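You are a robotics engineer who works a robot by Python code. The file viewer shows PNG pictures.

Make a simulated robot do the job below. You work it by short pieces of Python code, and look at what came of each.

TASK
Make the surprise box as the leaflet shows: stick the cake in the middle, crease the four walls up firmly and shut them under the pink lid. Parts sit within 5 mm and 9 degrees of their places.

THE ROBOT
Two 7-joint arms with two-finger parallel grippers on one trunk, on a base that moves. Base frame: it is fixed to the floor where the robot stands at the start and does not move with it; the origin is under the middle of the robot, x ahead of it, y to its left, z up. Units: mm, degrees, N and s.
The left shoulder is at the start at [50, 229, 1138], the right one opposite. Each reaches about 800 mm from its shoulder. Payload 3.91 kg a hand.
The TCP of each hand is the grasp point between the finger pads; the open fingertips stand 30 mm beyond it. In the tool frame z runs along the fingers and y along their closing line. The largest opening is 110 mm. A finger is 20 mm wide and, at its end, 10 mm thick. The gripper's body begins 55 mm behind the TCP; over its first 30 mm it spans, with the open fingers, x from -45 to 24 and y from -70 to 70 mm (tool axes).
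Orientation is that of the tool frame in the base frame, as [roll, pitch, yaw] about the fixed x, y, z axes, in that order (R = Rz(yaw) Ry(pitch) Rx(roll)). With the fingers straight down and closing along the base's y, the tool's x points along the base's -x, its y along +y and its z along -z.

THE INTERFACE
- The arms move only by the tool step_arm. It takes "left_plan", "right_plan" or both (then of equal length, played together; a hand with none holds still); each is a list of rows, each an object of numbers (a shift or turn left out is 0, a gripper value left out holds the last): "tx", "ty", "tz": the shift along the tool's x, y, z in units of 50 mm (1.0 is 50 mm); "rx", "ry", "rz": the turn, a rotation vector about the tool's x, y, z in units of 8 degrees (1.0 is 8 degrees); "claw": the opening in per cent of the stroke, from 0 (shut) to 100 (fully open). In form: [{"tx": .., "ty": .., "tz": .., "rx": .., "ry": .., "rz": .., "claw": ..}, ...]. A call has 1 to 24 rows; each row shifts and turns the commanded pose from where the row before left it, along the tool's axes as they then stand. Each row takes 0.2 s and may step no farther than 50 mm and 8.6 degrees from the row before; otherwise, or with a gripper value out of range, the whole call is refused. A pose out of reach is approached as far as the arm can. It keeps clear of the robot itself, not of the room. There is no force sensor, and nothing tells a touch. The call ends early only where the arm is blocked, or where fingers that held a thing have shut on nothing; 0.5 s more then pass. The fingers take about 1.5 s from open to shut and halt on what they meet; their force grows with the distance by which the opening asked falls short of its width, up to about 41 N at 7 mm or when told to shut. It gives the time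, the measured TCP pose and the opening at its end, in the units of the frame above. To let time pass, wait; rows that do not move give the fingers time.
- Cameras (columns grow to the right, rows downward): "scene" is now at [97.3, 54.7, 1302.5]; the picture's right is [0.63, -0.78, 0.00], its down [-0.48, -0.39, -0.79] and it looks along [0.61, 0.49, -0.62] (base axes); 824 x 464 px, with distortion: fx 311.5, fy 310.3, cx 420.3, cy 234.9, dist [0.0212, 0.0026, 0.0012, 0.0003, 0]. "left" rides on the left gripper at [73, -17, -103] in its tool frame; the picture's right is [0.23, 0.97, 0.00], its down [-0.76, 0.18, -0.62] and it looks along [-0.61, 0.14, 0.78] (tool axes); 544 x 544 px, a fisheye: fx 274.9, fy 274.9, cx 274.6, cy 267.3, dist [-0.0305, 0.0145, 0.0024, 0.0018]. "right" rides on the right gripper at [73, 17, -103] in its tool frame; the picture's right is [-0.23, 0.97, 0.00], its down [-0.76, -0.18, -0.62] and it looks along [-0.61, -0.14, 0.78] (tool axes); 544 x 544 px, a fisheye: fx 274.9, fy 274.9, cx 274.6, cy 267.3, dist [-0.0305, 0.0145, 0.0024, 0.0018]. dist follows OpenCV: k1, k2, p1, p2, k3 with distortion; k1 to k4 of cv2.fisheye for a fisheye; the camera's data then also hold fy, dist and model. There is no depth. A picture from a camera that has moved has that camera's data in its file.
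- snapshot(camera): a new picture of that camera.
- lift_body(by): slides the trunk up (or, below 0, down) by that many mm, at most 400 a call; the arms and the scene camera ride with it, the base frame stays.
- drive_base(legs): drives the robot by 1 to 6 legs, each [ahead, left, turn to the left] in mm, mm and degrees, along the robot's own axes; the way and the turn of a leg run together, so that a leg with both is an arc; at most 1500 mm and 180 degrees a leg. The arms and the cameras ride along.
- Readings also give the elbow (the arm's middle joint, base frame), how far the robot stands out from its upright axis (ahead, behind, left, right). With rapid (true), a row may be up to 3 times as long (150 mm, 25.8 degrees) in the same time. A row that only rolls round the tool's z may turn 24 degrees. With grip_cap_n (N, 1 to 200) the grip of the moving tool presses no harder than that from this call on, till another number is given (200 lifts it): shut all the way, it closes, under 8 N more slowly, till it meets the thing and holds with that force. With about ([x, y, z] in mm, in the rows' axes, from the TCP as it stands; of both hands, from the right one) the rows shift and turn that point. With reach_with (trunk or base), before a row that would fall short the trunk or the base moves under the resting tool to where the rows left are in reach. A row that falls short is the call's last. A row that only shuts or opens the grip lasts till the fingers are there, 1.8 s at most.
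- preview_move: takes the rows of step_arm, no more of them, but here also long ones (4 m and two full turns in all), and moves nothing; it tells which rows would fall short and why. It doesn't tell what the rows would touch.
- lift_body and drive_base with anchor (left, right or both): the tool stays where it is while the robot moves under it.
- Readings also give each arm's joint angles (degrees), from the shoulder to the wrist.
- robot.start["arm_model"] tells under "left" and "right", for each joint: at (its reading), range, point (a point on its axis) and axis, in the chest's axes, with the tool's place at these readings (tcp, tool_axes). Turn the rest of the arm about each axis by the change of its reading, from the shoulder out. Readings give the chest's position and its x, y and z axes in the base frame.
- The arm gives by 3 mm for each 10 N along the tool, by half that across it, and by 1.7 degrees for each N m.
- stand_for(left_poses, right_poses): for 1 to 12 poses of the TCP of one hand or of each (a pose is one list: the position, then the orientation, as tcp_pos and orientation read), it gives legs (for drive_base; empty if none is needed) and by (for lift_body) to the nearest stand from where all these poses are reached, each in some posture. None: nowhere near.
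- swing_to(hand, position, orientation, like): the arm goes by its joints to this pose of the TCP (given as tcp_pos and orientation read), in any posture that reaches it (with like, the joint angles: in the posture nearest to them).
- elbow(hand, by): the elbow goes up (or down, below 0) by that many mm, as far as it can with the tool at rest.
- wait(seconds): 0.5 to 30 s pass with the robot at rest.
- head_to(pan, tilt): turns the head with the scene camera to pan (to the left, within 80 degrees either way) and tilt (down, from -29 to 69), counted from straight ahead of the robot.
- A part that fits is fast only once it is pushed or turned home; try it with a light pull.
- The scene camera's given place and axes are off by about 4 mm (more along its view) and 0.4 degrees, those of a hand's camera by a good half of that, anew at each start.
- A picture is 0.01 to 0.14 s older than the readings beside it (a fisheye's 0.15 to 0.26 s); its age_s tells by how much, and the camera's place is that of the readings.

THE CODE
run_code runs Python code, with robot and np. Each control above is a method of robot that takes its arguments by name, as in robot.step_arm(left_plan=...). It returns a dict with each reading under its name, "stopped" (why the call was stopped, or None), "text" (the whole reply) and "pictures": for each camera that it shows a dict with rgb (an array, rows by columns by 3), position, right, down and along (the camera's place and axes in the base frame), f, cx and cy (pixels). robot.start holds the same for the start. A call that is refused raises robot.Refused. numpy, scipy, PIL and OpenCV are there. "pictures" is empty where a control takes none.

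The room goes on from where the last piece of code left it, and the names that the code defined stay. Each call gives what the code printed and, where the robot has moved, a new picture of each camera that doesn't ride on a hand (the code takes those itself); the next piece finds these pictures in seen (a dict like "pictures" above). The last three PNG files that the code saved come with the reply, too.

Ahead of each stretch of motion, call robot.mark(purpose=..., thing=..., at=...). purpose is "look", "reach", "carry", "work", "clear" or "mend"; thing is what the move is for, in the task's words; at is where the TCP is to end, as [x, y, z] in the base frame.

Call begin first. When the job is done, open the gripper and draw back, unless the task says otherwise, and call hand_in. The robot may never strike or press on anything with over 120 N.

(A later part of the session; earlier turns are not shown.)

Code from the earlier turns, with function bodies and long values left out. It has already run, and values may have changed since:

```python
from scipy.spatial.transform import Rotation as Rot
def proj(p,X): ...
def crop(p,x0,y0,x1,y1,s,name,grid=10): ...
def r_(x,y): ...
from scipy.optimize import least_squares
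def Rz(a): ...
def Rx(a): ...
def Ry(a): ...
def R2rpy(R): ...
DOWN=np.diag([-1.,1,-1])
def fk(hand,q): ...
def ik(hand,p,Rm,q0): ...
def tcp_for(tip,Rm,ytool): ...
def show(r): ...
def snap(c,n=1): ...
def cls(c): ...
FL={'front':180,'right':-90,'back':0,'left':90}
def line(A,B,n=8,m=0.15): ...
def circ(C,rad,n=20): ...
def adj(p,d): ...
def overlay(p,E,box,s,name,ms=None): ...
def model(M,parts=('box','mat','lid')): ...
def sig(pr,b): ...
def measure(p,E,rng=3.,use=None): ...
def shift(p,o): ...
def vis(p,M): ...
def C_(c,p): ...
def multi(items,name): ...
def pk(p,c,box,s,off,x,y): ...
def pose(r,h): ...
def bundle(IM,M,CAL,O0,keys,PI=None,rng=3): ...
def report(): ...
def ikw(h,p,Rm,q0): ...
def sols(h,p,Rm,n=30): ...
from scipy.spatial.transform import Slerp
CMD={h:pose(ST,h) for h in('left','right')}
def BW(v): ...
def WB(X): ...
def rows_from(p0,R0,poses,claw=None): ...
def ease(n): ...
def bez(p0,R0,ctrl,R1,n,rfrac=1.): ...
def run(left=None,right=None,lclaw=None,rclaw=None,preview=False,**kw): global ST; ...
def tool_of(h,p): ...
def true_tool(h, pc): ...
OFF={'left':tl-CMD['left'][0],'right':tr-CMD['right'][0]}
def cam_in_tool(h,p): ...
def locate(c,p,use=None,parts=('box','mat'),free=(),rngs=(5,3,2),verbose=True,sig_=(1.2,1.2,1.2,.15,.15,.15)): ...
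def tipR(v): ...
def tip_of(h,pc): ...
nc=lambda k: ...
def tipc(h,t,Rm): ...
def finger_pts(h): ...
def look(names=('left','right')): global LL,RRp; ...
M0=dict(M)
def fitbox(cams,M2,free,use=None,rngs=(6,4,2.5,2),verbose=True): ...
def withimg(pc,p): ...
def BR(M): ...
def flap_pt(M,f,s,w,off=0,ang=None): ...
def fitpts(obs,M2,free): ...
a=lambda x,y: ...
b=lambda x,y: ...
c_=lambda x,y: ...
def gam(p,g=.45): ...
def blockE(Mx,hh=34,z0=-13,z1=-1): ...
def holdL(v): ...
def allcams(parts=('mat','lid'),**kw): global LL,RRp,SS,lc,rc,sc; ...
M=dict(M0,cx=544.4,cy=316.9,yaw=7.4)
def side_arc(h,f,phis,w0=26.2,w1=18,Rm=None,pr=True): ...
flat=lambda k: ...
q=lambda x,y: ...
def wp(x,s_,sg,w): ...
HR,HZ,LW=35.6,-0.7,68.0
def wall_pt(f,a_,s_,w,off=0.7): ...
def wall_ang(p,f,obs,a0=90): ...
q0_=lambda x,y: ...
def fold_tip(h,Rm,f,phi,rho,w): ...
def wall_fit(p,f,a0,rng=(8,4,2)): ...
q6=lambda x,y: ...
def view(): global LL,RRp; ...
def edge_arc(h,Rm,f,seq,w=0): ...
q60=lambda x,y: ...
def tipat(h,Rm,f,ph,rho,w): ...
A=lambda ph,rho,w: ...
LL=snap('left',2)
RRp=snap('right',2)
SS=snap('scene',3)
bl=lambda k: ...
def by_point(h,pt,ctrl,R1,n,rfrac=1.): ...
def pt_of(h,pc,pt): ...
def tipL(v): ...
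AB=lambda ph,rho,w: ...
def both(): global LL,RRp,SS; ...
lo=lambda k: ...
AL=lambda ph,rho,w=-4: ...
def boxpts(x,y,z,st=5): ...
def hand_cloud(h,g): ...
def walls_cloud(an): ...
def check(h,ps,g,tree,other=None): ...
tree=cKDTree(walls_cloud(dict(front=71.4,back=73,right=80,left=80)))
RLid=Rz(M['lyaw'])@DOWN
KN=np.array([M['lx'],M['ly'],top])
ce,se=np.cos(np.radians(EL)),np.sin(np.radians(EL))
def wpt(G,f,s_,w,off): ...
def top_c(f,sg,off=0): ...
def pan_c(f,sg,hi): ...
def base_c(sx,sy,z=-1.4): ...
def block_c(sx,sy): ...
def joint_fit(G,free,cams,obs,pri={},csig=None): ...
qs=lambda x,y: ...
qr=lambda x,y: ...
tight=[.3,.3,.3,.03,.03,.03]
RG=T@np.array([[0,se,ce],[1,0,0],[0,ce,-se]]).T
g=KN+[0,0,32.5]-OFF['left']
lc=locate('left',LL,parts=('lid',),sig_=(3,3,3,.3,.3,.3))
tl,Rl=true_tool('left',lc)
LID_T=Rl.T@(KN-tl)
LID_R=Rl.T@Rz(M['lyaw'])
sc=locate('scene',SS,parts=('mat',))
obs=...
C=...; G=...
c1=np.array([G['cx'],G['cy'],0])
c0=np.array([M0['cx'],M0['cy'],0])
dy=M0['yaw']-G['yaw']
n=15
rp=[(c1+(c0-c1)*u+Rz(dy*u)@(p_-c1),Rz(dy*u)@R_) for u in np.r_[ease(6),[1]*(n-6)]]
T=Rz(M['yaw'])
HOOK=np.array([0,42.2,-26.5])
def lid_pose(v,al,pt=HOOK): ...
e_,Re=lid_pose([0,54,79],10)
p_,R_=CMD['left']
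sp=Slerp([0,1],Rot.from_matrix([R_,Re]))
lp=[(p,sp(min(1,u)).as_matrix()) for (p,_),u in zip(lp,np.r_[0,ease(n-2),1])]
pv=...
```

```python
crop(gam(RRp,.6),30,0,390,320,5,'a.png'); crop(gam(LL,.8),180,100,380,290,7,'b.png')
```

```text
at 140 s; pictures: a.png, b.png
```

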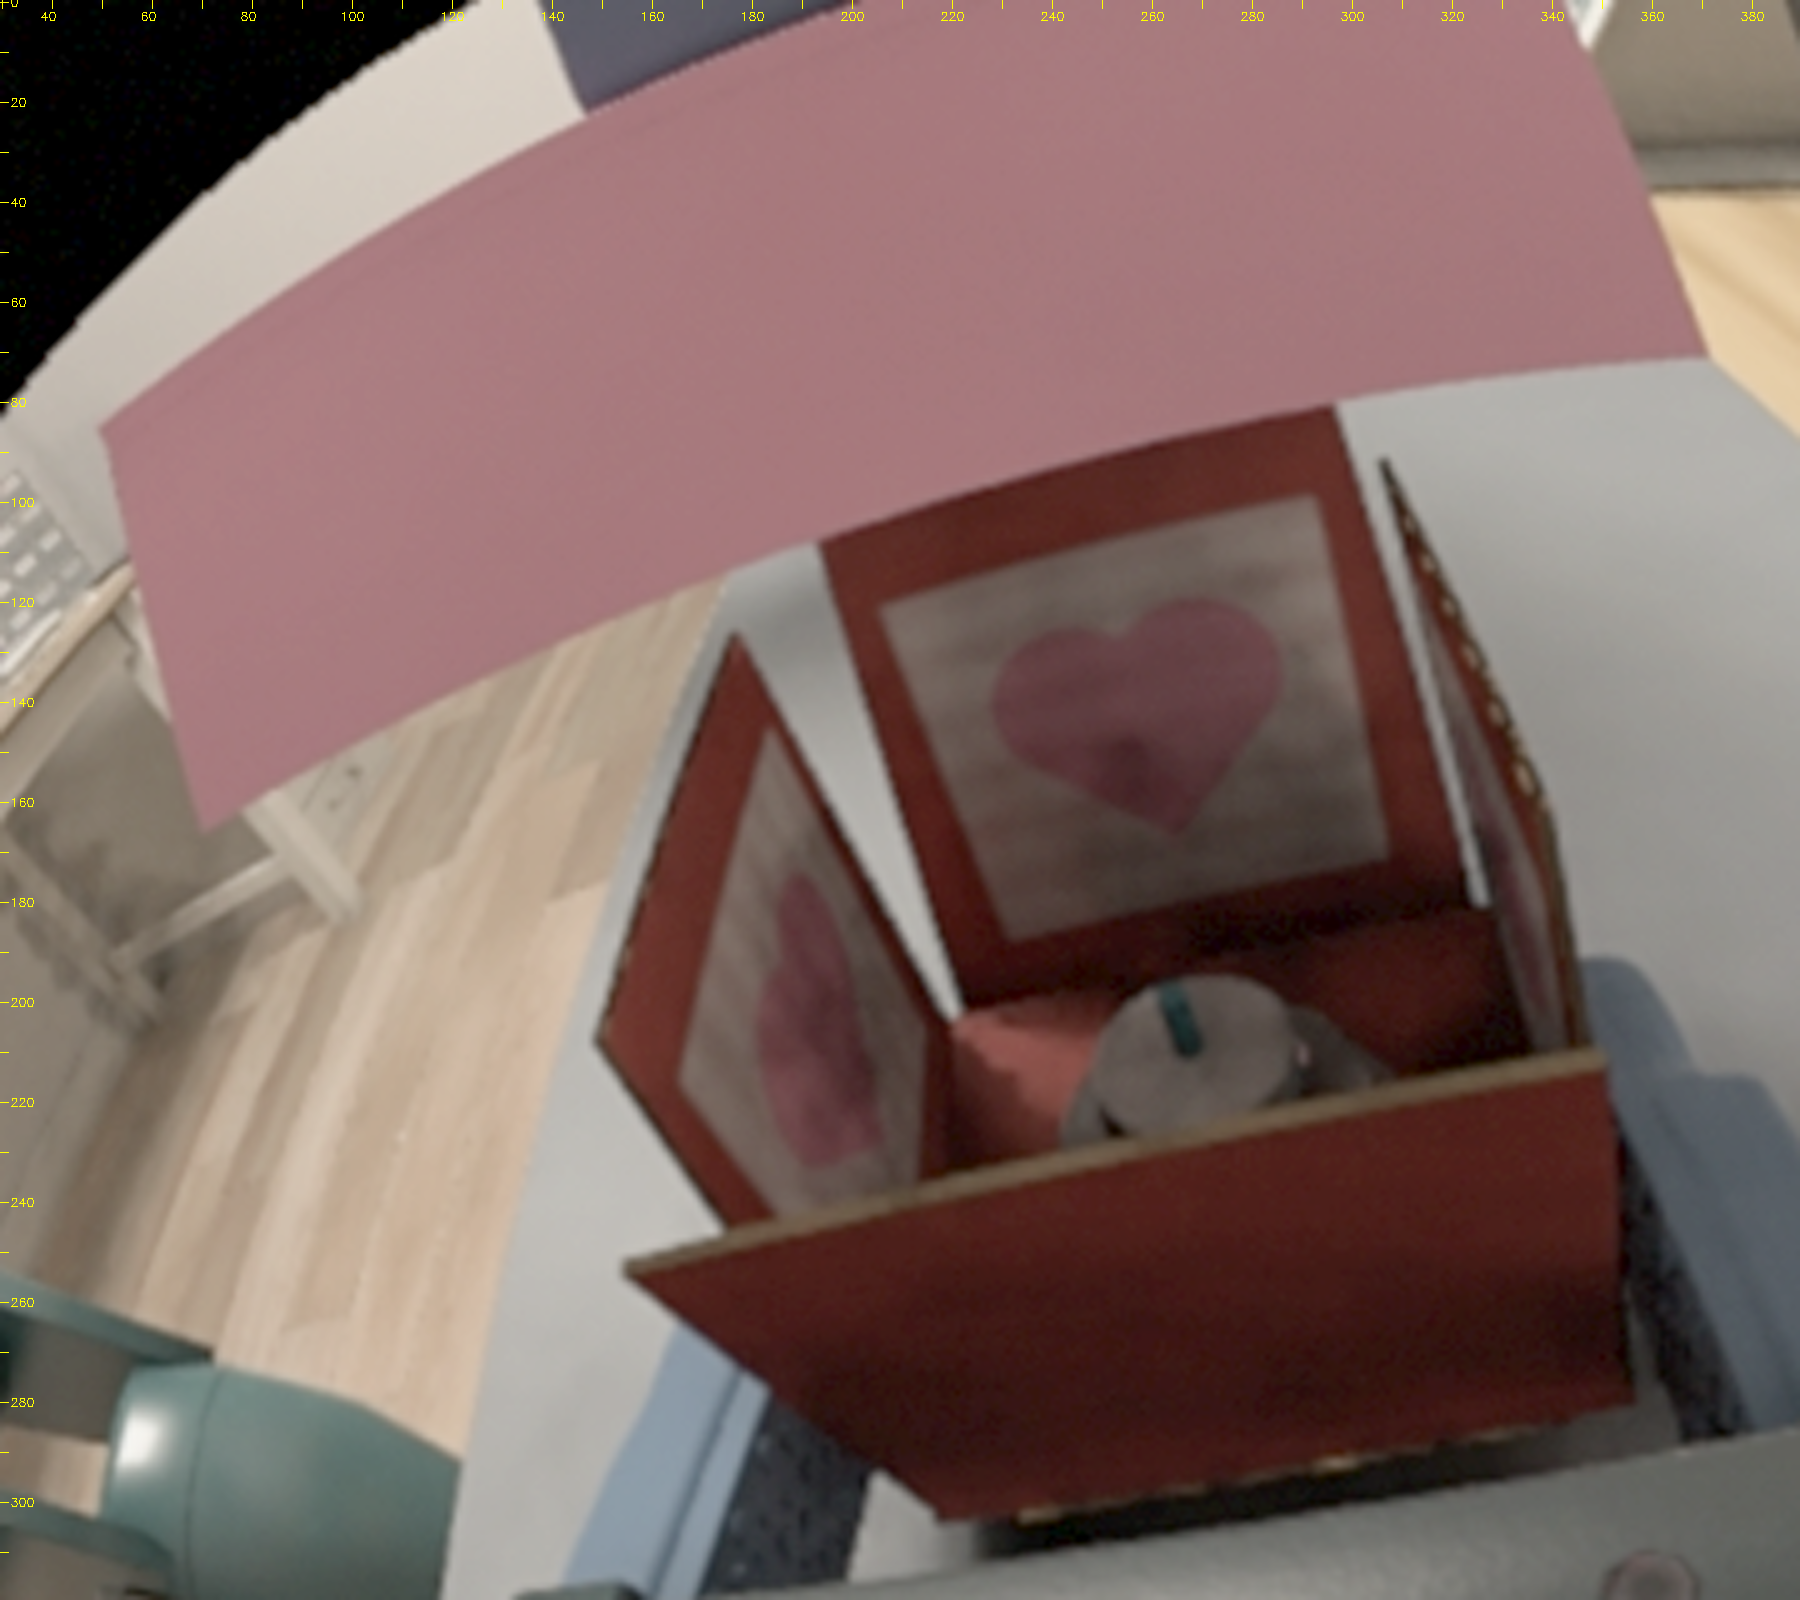

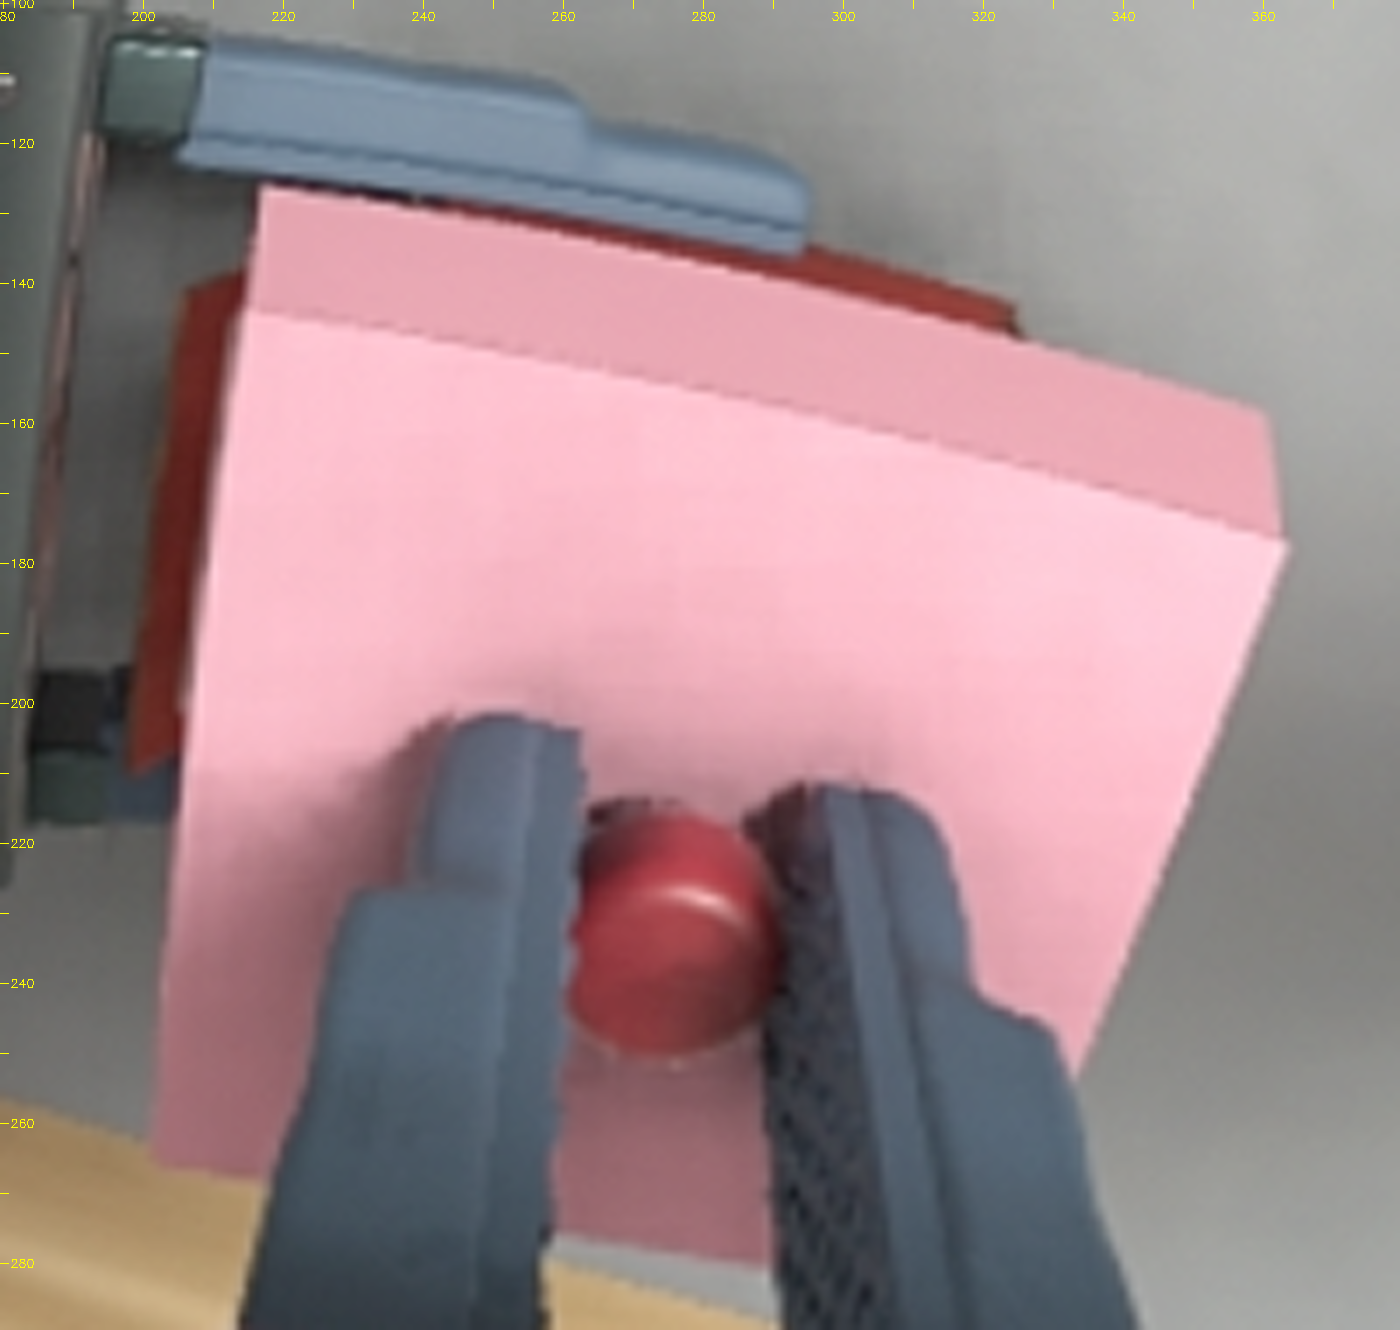

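```python
def LR(G): return Rz(G['Lyaw'])@Ry(G['Lp'])@Rx(G['Lr'])
def lid_c(sx,sy,hi): return lambda G:np.array([G['Lx'],G['Ly'],G['Lz']])+LR(G)@np.array([sx*(G['lt'] if hi else G['lb']),sy*(G['lt'] if hi else G['lb']),0 if hi else -G['lh']])
qs=lambda x,y:np.array([335+x/11-.5,205+y/11-.5]); qr=lambda x,y:np.array([30+x/5-.5,y/5-.5]); ql=lambda x,y:np.array([180+x/7-.5,100+y/7-.5])
sc=locate('scene',SS,parts=('mat',)); lc=locate('left',LL,parts=('mat',))
Rbox=[('r',top_c('right',-1,.7),qr(621,1277)),('r',top_c('right',1,.7),qr(1607,1067)),('r',top_c('front',1),qr(597,1040)),('r',top_c('front',-1),qr(734,629)),('r',top_c('back',1),qr(1383,456)),('r',top_c('back',-1),qr(1544,808)),
 ('r',pan_c('left',1,1),qr(878,606)),('r',pan_c('left',-1,1),qr(1315,492)),('r',pan_c('left',1,0),qr(1008,943)),('r',pan_c('left',-1,0),qr(1391,859)),('r',pan_c('front',1,1),qr(677,1083)),('r',pan_c('front',-1,1),qr(770,725)),('r',pan_c('front',-1,0),qr(927,1025)),('r',base_c(-1,-1),qr(936,1525)),('r',base_c(1,-1),qr(1637,1404))]
Llid=[('l',lid_c(-1,-1,0),ql(260,184)),('l',lid_c(-1,1,0),ql(1267,412)),('l',lid_c(-1,1,1),ql(1289,541)),('l',lid_c(-1,-1,1),ql(241,308)),('l',lid_c(1,-1,1),ql(148,1166))]
obs=Rbox+Llid+[('r',lid_c(-1,-1,1),qr(99,428)),('r',lid_c(-1,-1,0),qr(203,832)),('r',lid_c(1,-1,0),qr(1710,357)),
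 ('s',lid_c(-1,1,1),qs(153,690)),('s',lid_c(-1,1,0),qs(182,842)),('s',lid_c(-1,-1,0),qs(806,732)),('s',lid_c(-1,-1,1),qs(733,586)),('s',lid_c(1,-1,1),qs(712,205)),('s',lid_c(1,-1,0),qs(780,310)),
 ('s',top_c('right',1),qs(887,490)),('s',top_c('right',-1),qs(912,775)),('s',top_c('front',1),qs(788,785)),('s',base_c(-1,1),qs(380,1112)),
 ('l',top_c('right',-1),ql(184,290)),('l',top_c('right',1),ql(128,778)),('l',base_c(-1,1),ql(1016,301))]
X=CMD['left'][0]+OFF['left']+CMD['left'][1]@LID_T
G.update(cx=M['cx'],cy=M['cy'],yaw=M['yaw'],Lx=X[0],Ly=X[1],Lz=X[2],Lyaw=12.2,Lp=0,Lr=-10)
fb=['cx','cy','cz','yaw','pitch','roll','a_front','a_back','a_left','a_right']; fl=['Lx','Ly','Lz','Lyaw','Lp','Lr']
G,C=joint_fit(G,fb+fl+['lt','lb','lh','HR','LW','tw'],{'s':sc,'r':C_('right',RRp),'l':lc},obs,{'cz':(845.8,.4),'pitch':(0,.5),'roll':(0,.5),'lt':(39.3,.2),'lb':(43.5,.4),'lh':(26.7,.6),'HR':(36.2,.2),'LW':(67.7,.3),'tw':(28.7,.2)},{'s':tight})
def inbox(G,X): return BR(G).T@(np.array(X)-[G['cx'],G['cy'],G['cz']])
def lid_report(G):
    for sx,sy in[(-1,1),(1,1),(-1,-1),(1,-1)]: print('rim',sx,sy,inbox(G,lid_c(sx,sy,0)(G)).round(1))
    print('hook',inbox(G,np.array([G['Lx'],G['Ly'],G['Lz']])+LR(G)@HOOK).round(1))
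    for f in FL: print(f,[inbox(G,top_c(f,sg,.7)(G)).round(1).tolist() for sg in(-1,1)])
lid_report(G)
```

```text
scene n 45 med 0.05 d [ 0.31 -0.78 -0.52 -0.   -0.01  0.02] {}
left n 37 med 0.09 d [ 0.72  1.59 -0.42 -0.08  0.07  0.06] {}
{'cx': (542.9, 0.8), 'cy': (317.6, 0.6), 'cz': (845.7, 0.4), 'yaw': (12.1, 0.3), 'pitch': (-0.1, 0.2), 'roll': (0.3, 0.3), 'a_front': (91.7, 0.2), 'a_back': (95.0, 0.2), 'a_left': (80.6, 0.9), 'a_right': (79.8, 0.2), 'Lx': (535.9, 0.7), 'Ly': (333.0, 0.5), 'Lz': (959.3, 0.6), 'Lyaw': (11.8, 0.3), 'Lp': (-0.2, 0.3), 'Lr': (-10.6, 0.5), 'lt': (39.2, 0.1), 'lb': (43.7, 0.1), 'lh': (25.9, 0.3), 'HR': (36.2, 0.1), 'LW': (67.7, 0.2), 'tw': (28.6, 0.1)}
cam d [[-0.08, -0.1, -0.02, 0.01, -0.0, -0.0], [-0.62, 1.04, 0.6, 0.35, 0.03, -0.29], [-1.86, -1.6, -0.05, 0.04, -0.08, 0.06]]
res [0.4 0.4 0.2 0.2 0.1 0.3 0.  0.3 0.7 0.5 0.6 0.2 1.2 0.1 0.3 0.2 0.6 0.1
 0.3 0.1 0.8 0.2 0.2 0.1 0.1 0.5 0.7 0.1 0.4 0.6 1.1 1.1 0.5 0.3 0.3 1.1]
rim -1 1 [-46.8  55.3  79.8]
rim 1 1 [40.5 54.9 79.9]
rim -1 -1 [-47.2 -30.5  96.2]
rim 1 -1 [ 40.2 -30.9  96.3]
hook [-3.1 53.5 79.5]
front [[-34.8, 28.6, 67.0], [-34.8, -28.6, 67.0]]
right [[-28.6, -48.8, 65.8], [28.6, -48.8, 65.8]]
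back [[31.0, -28.6, 66.8], [31.0, 28.6, 66.8]]
left [[28.6, 47.9, 66.0], [-28.6, 47.9, 66.0]]
at 140 s; pictures: none, as the robot has not moved
```

```python
OFF['left']=OFF['left']+T@np.array([-3.0,-.6,.5])
pts=[[-2,53.3,73],[-1,53,65],[-1,50.5,60.5],[-1,44,60],[-1,37.5,60],[-1,33.5,60],[-1,32.4,60]]
als=[10,10,10,10,9.3,8.5,8]
lp=[lid_pose(v,a_) for v,a_ in zip(pts,als)]
robot.mark(purpose='work',thing='pink lid',at=lp[-1][0].tolist())
run(lp); both(); crop(SS,335,205,445,315,11,'c.png'); crop(gam(RRp,.6),30,0,450,330,4,'b.png')
```

```text
stopped None t 141.7 chest [78.8, 202.8, 1136.3]
left [541.5 316.4 967.1] [-172.0, 0.0, -168.1] box [ -1.6  -0.9 121.3] err [-0.1  0.1 -0.8] [-0.14  0.13 -0.03] gap 16.8 [78.7, 16.3, -71.4, 87.2, 81.2, -97.2, 67.5] [348.9, 569.9, 1083.0]
at 142 s; pictures: scene, a.png, c.png, b.png
```

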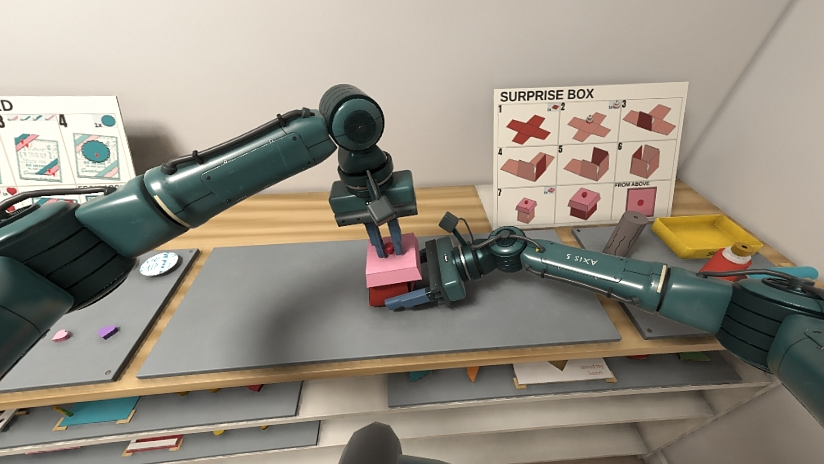

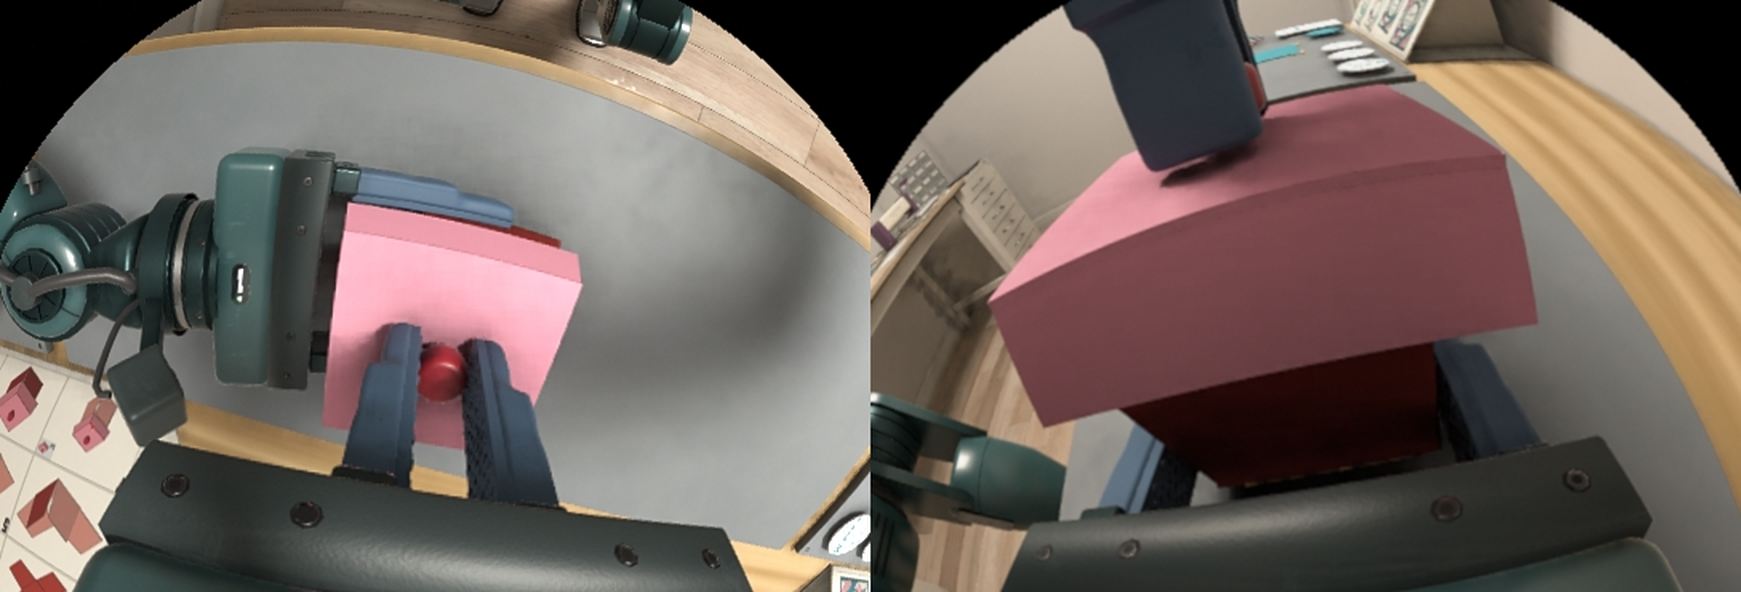

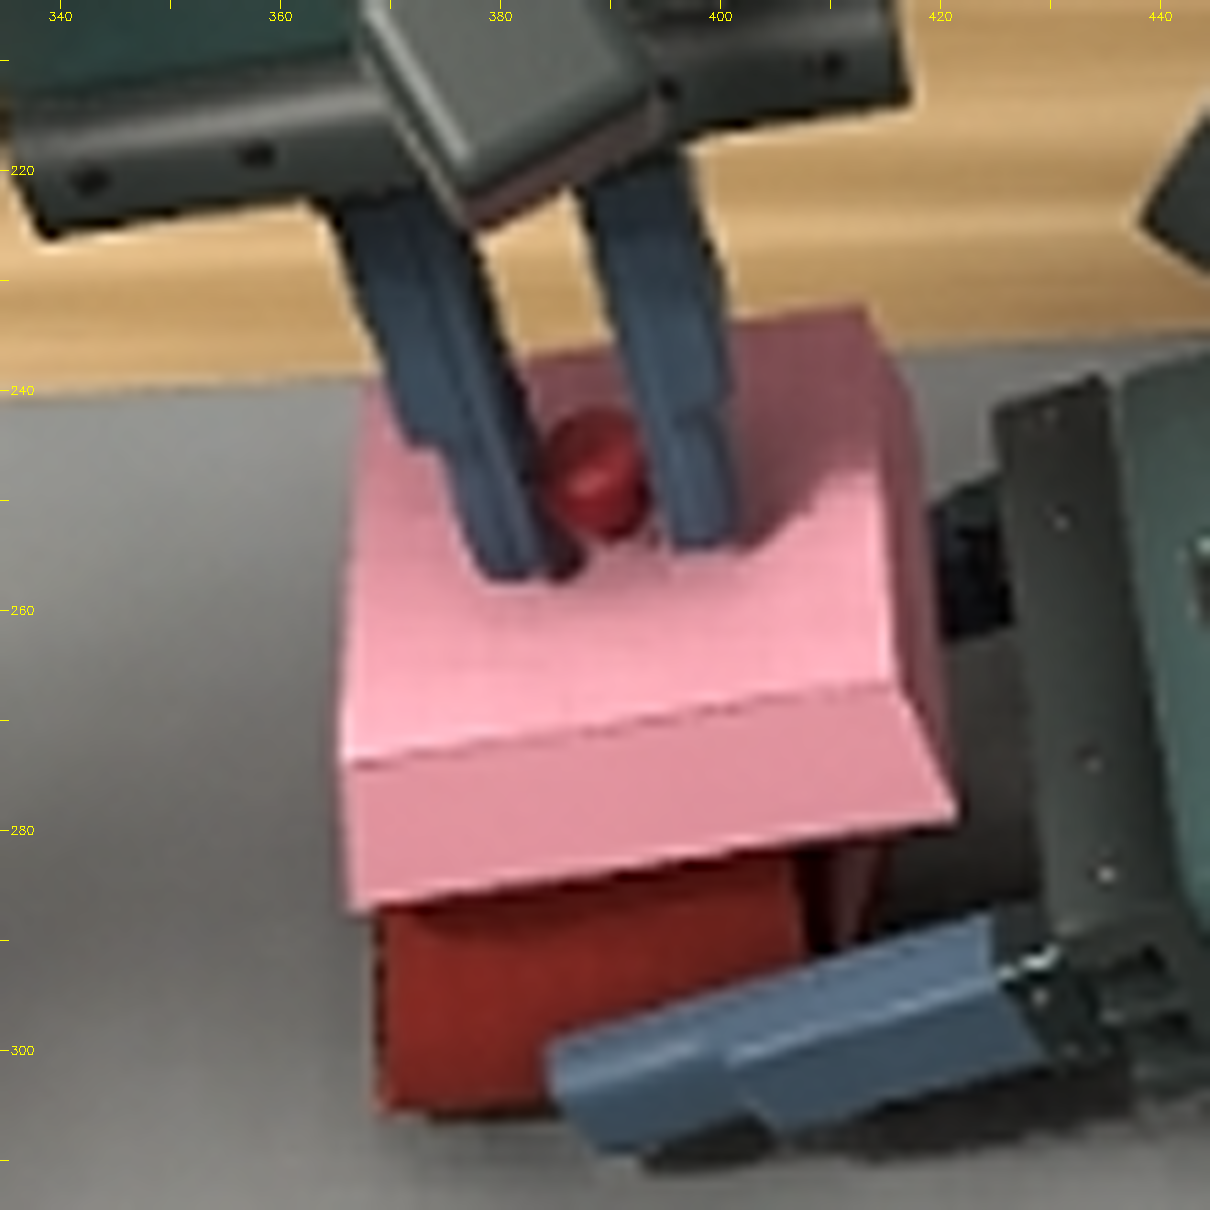

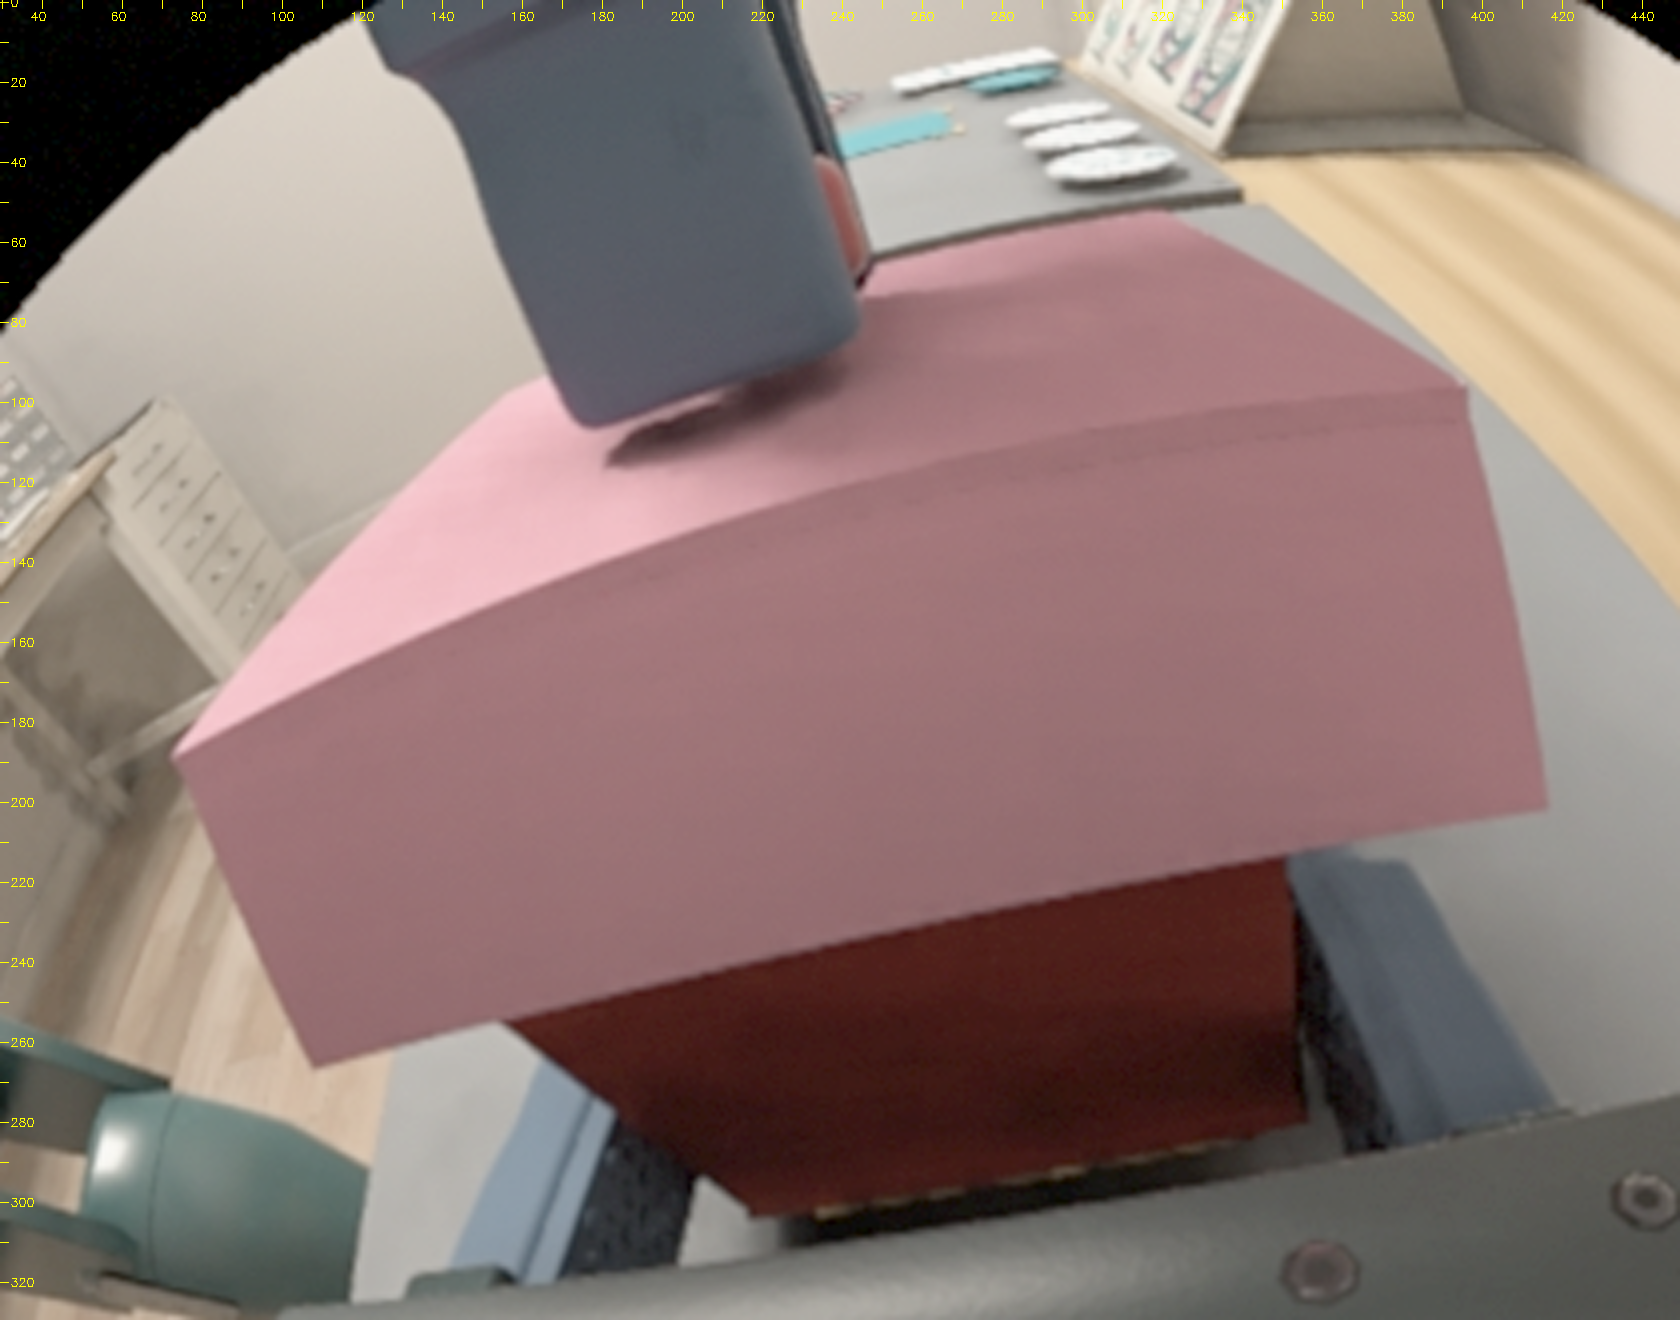

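```python
CF=dict(C)
q4=lambda x,y:np.array([30+x/4-.5,y/4-.5])
obs=[('r',lid_c(-1,-1,1),q4(171,756)),('r',lid_c(-1,-1,0),q4(314,1071)),('r',lid_c(1,-1,0),q4(1550,809)),('r',lid_c(1,-1,1),q4(1469,385)),('r',lid_c(1,1,1),q4(1166,209)),('r',lid_c(-1,1,1),q4(503,396)),
 ('s',lid_c(-1,1,1),qs(338,768)),('s',lid_c(-1,1,0),qs(347,913)),('s',lid_c(-1,-1,0),qs(960,819)),('s',lid_c(-1,-1,1),qs(896,680)),('s',lid_c(1,-1,1),qs(866,303))]
G,C=joint_fit(G,fl,{'s':CF['s'],'r':CF['r']},obs,{},{'s':tight,'r':[.1,.1,.1,.02,.02,.02]}); lid_report(G)
```

```text
{'Lx': (545.2, 0.1), 'Ly': (311.7, 0.2), 'Lz': (935.5, 0.2), 'Lyaw': (12.1, 0.2), 'Lp': (-0.3, 0.2), 'Lr': (-8.3, 0.2)}
cam d [[0.2, -0.19, 0.11, 0.02, 0.02, -0.0], [-0.02, -0.01, 0.02, 0.0, -0.0, -0.0]]
res [0.5 0.3 0.2 0.3 0.7 1.9 0.4 0.9 0.3 0.1 0.4]
rim -1 1 [-42.4  33.5  57.6]
rim 1 1 [44.9 33.5 57.8]
rim -1 -1 [-42.4 -52.9  70.6]
rim 1 -1 [ 44.9 -52.9  70.8]
hook [ 1.2 32.  57.3]
front [[-34.8, 28.6, 67.0], [-34.8, -28.6, 67.0]]
right [[-28.6, -48.8, 65.8], [28.6, -48.8, 65.8]]
back [[31.0, -28.6, 66.8], [31.0, 28.6, 66.8]]
left [[28.6, 47.9, 66.0], [-28.6, 47.9, 66.0]]
at 142 s; pictures: none, as the robot has not moved
```

```python
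OFF['left']=OFF['left']+T@np.array([2.2,-.4,-2.6])
pts=[[1,32,57.4],[.5,32,57.4],[0,32.3,57],[0,36,55.5],[0,40.5,53],[0,42.2,49.5],[0,42.2,46]]
als=[5.5,2,0,-.3,-.3,-.3,-.3]
lp=[lid_pose(v,a_) for v,a_ in zip(pts,als)]
robot.mark(purpose='work',thing='pink lid',at=lid_pose([0,42.2,42],0)[0].tolist())
run(lp); both(); crop(SS,335,205,445,315,11,'c.png'); crop(gam(RRp,.6),30,0,450,330,4,'b.png')
```

```text
stopped None t 143.5 chest [77.9, 202.8, 1138.0]
left [540.  317.7 950.6] [179.7, 0.1, -168.2] box [ -2.8   0.7 104.8] err [-0.1  0.3 -0.4] [-0.11 -0.01 -0.11] gap 16.8 [80.5, 13.1, -76.6, 84.6, 79.3, -100.3, 68.7] [362.2, 551.3, 1090.0]
at 144 s; pictures: scene, a.png, c.png, b.png
```

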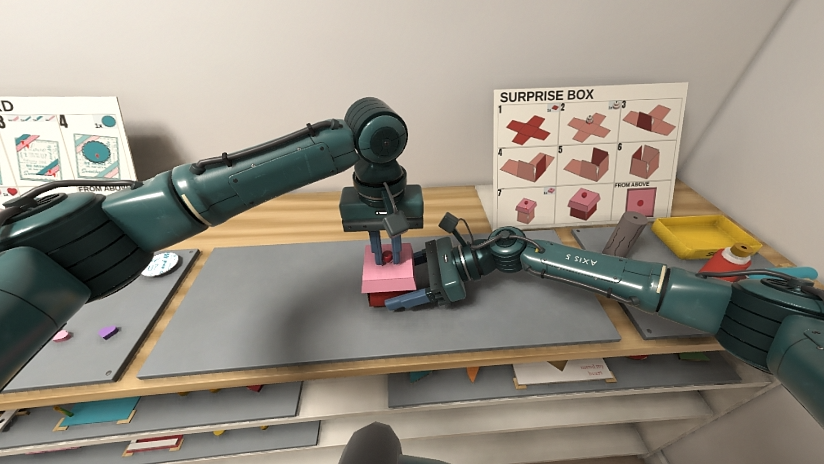

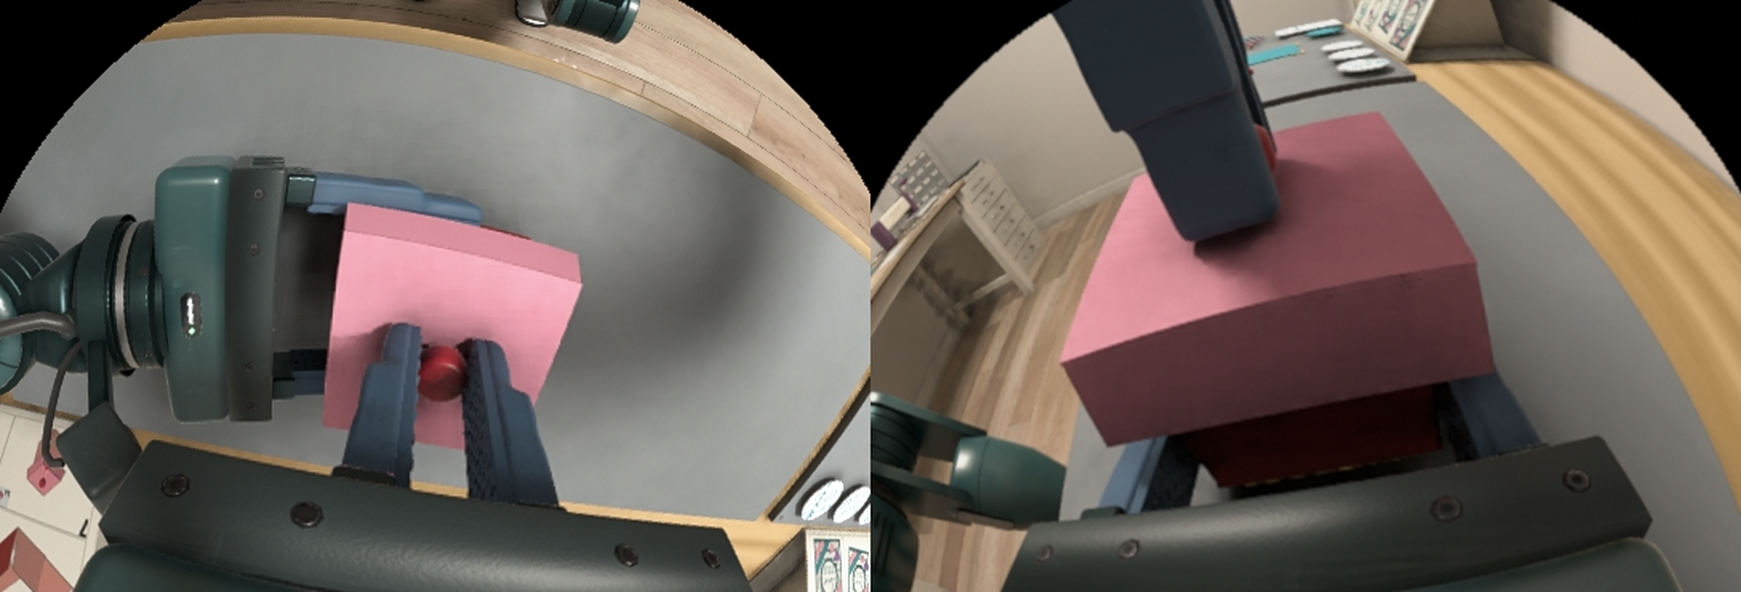

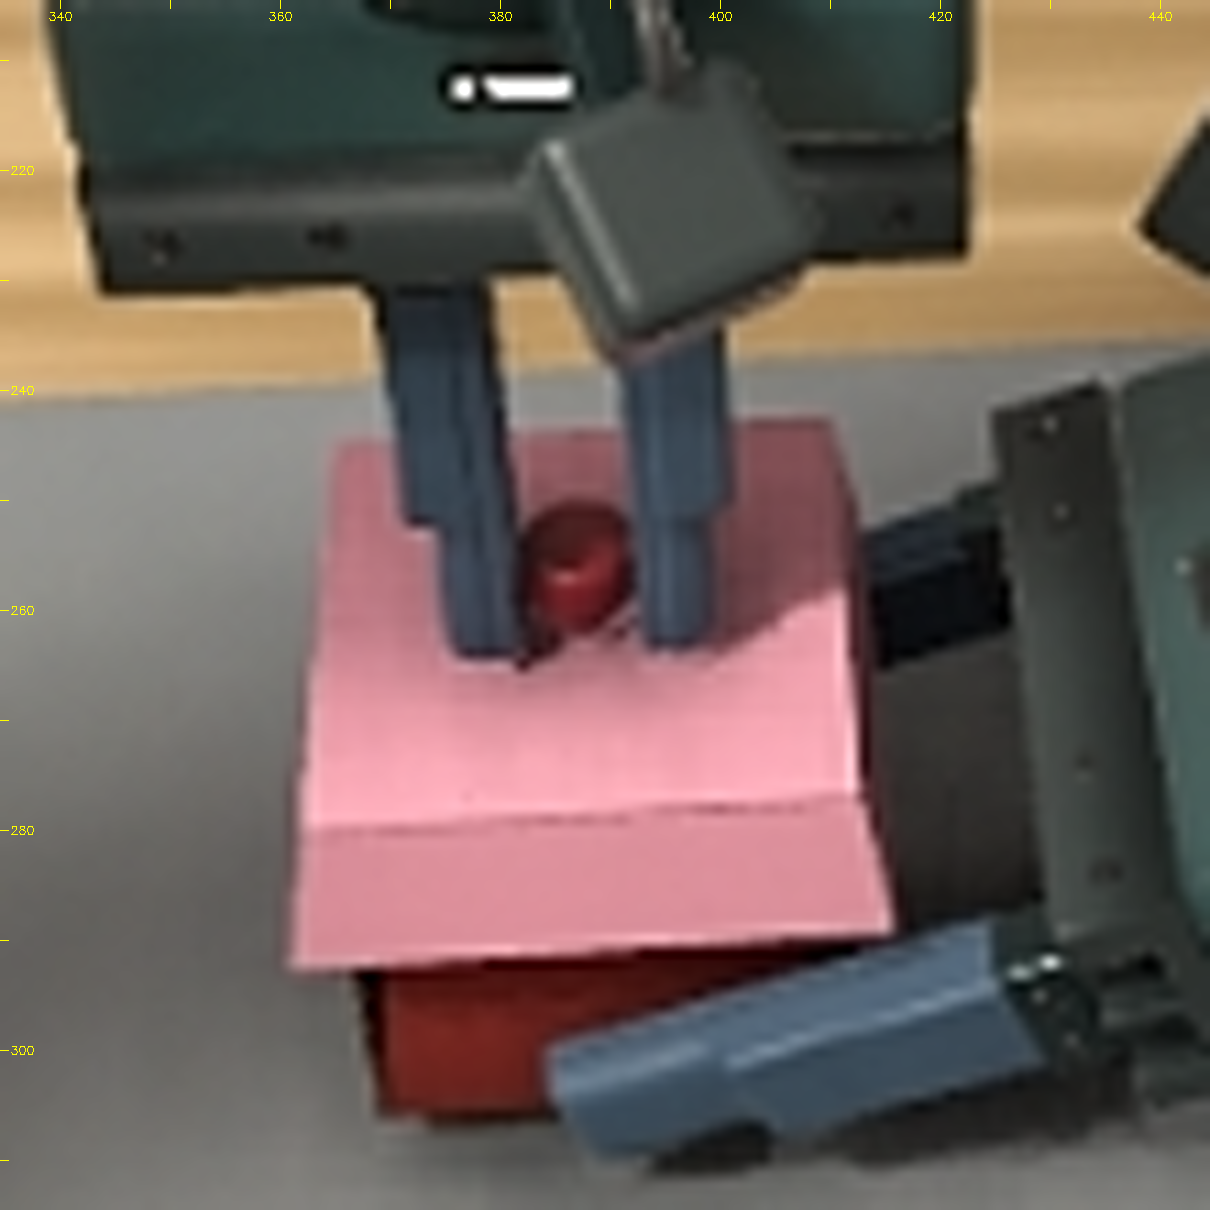

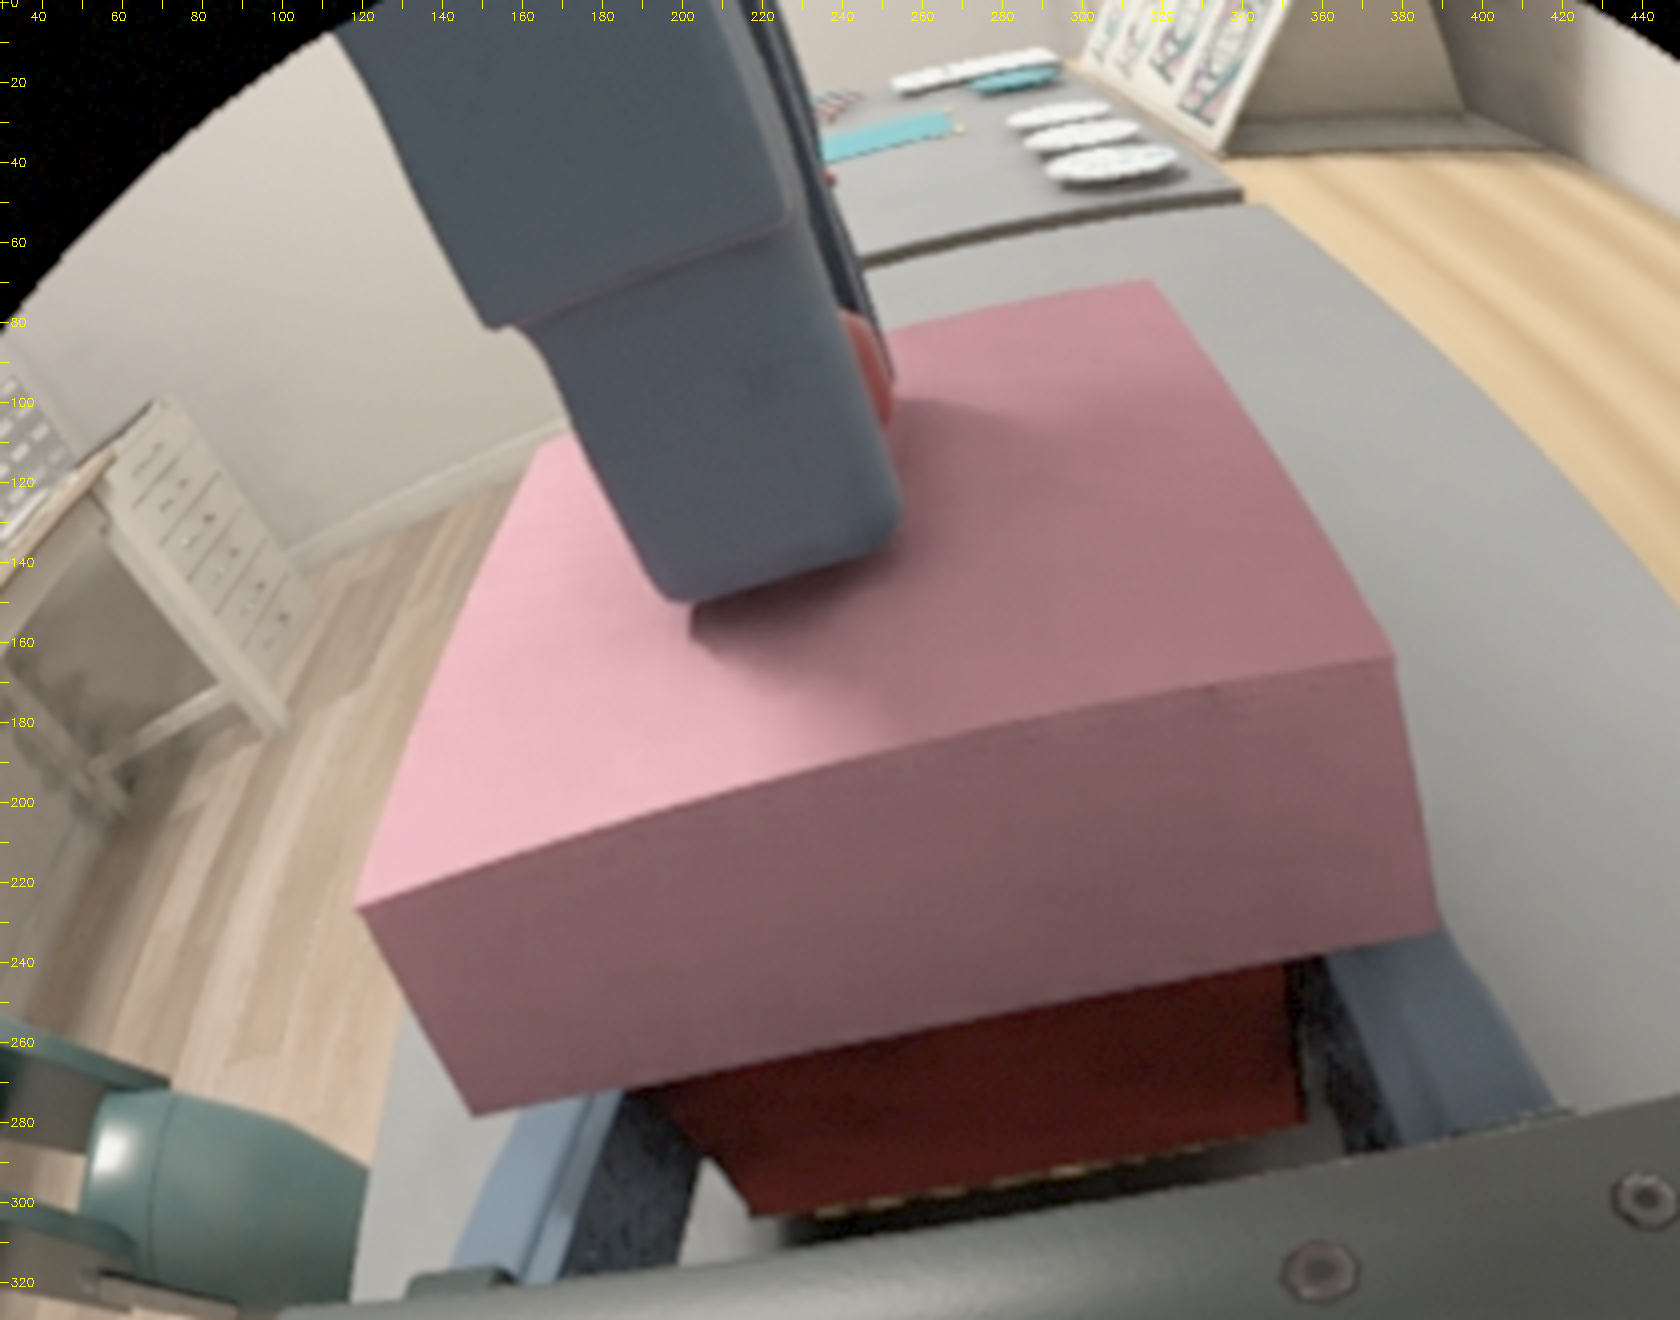

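```python
sc=locate('scene',SS,parts=('mat',))
obs=[('r',lid_c(-1,-1,1),q4(354,908)),('r',lid_c(-1,-1,0),q4(474,1118)),('r',lid_c(1,-1,0),q4(1441,929)),('r',lid_c(1,-1,1),q4(1396,656)),('r',lid_c(1,1,1),q4(1152,278)),('r',lid_c(-1,1,1),q4(537,450)),
 ('s',lid_c(-1,1,1),qs(298,832)),('s',lid_c(-1,1,0),qs(289,970)),('s',lid_c(-1,-1,0),qs(896,933)),('s',lid_c(-1,-1,1),qs(862,797)),('s',lid_c(1,-1,1),qs(832,416)),('s',lid_c(1,1,1),qs(335,441))]
G,C=joint_fit(G,fl,{'s':sc,'r':CF['r']},obs,{},{'s':tight,'r':[.1,.1,.1,.02,.02,.02]}); c=inbox(G,[G['Lx'],G['Ly'],G['Lz']]); print('lid top centre in box',c.round(1))
robot.mark(purpose='clear',thing='box walls',at=CMD['right'][0].tolist())
run(None,[CMD['right']],None,86)
p_,R_=CMD['left']; seat=p_+T@np.array([-c[0],-c[1],69-c[2]])
robot.mark(purpose='work',thing='pink lid',at=(seat+[0,0,-2.5]).tolist())
run([(seat+[0,0,z],R_) for z in(1.5,-.5,-2.5,-2.5)]); both(); crop(SS,335,205,445,315,11,'c.png'); crop(gam(RRp,.6),30,0,450,330,4,'b.png')
```

```text
scene n 47 med 0.06 d [ 0.06 -0.78 -0.6   0.   -0.    0.01] {}
{'Lx': (542.5, 0.2), 'Ly': (316.1, 0.2), 'Lz': (919.3, 0.2), 'Lyaw': (12.1, 0.2), 'Lp': (-0.4, 0.3), 'Lr': (0.2, 0.2)}
cam d [[0.85, 0.01, 0.1, -0.0, 0.05, -0.0], [-0.01, -0.03, 0.01, 0.0, 0.0, -0.0]]
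res [0.3 0.4 0.3 0.4 0.2 1.6 0.8 0.5 0.1 0.1 0.3 0.3]
lid top centre in box [-0.6 -1.  73.6]
stopped None t 144.4 chest [77.9, 202.8, 1138.0]
right [547.3 296.1 862.1] [179.9, -69.2, 101.6] box [ -0.3 -21.9  16.3] err [-0.7  1.  -0.4] [ 0.2   0.01 -0.22] gap 94.5 [57.7, 36.8, -80.7, 85.7, -43.4, 38.7, -83.3] [429.8, -123.1, 1001.5]
stopped None t 145.3 chest [77.5, 202.8, 1138.2]
left [540.9 318.7 945.5] [179.8, 0.2, -168.2] box [-1.7  1.5 99.7] err [0.4 0.2 1.6] [-0.19 -0.13 -0.11] gap 16.8 [80.0, 13.4, -76.8, 84.5, 78.8, -99.8, 68.2] [362.4, 551.3, 1086.8]
at 145 s; pictures: scene, a.png, c.png, b.png
```

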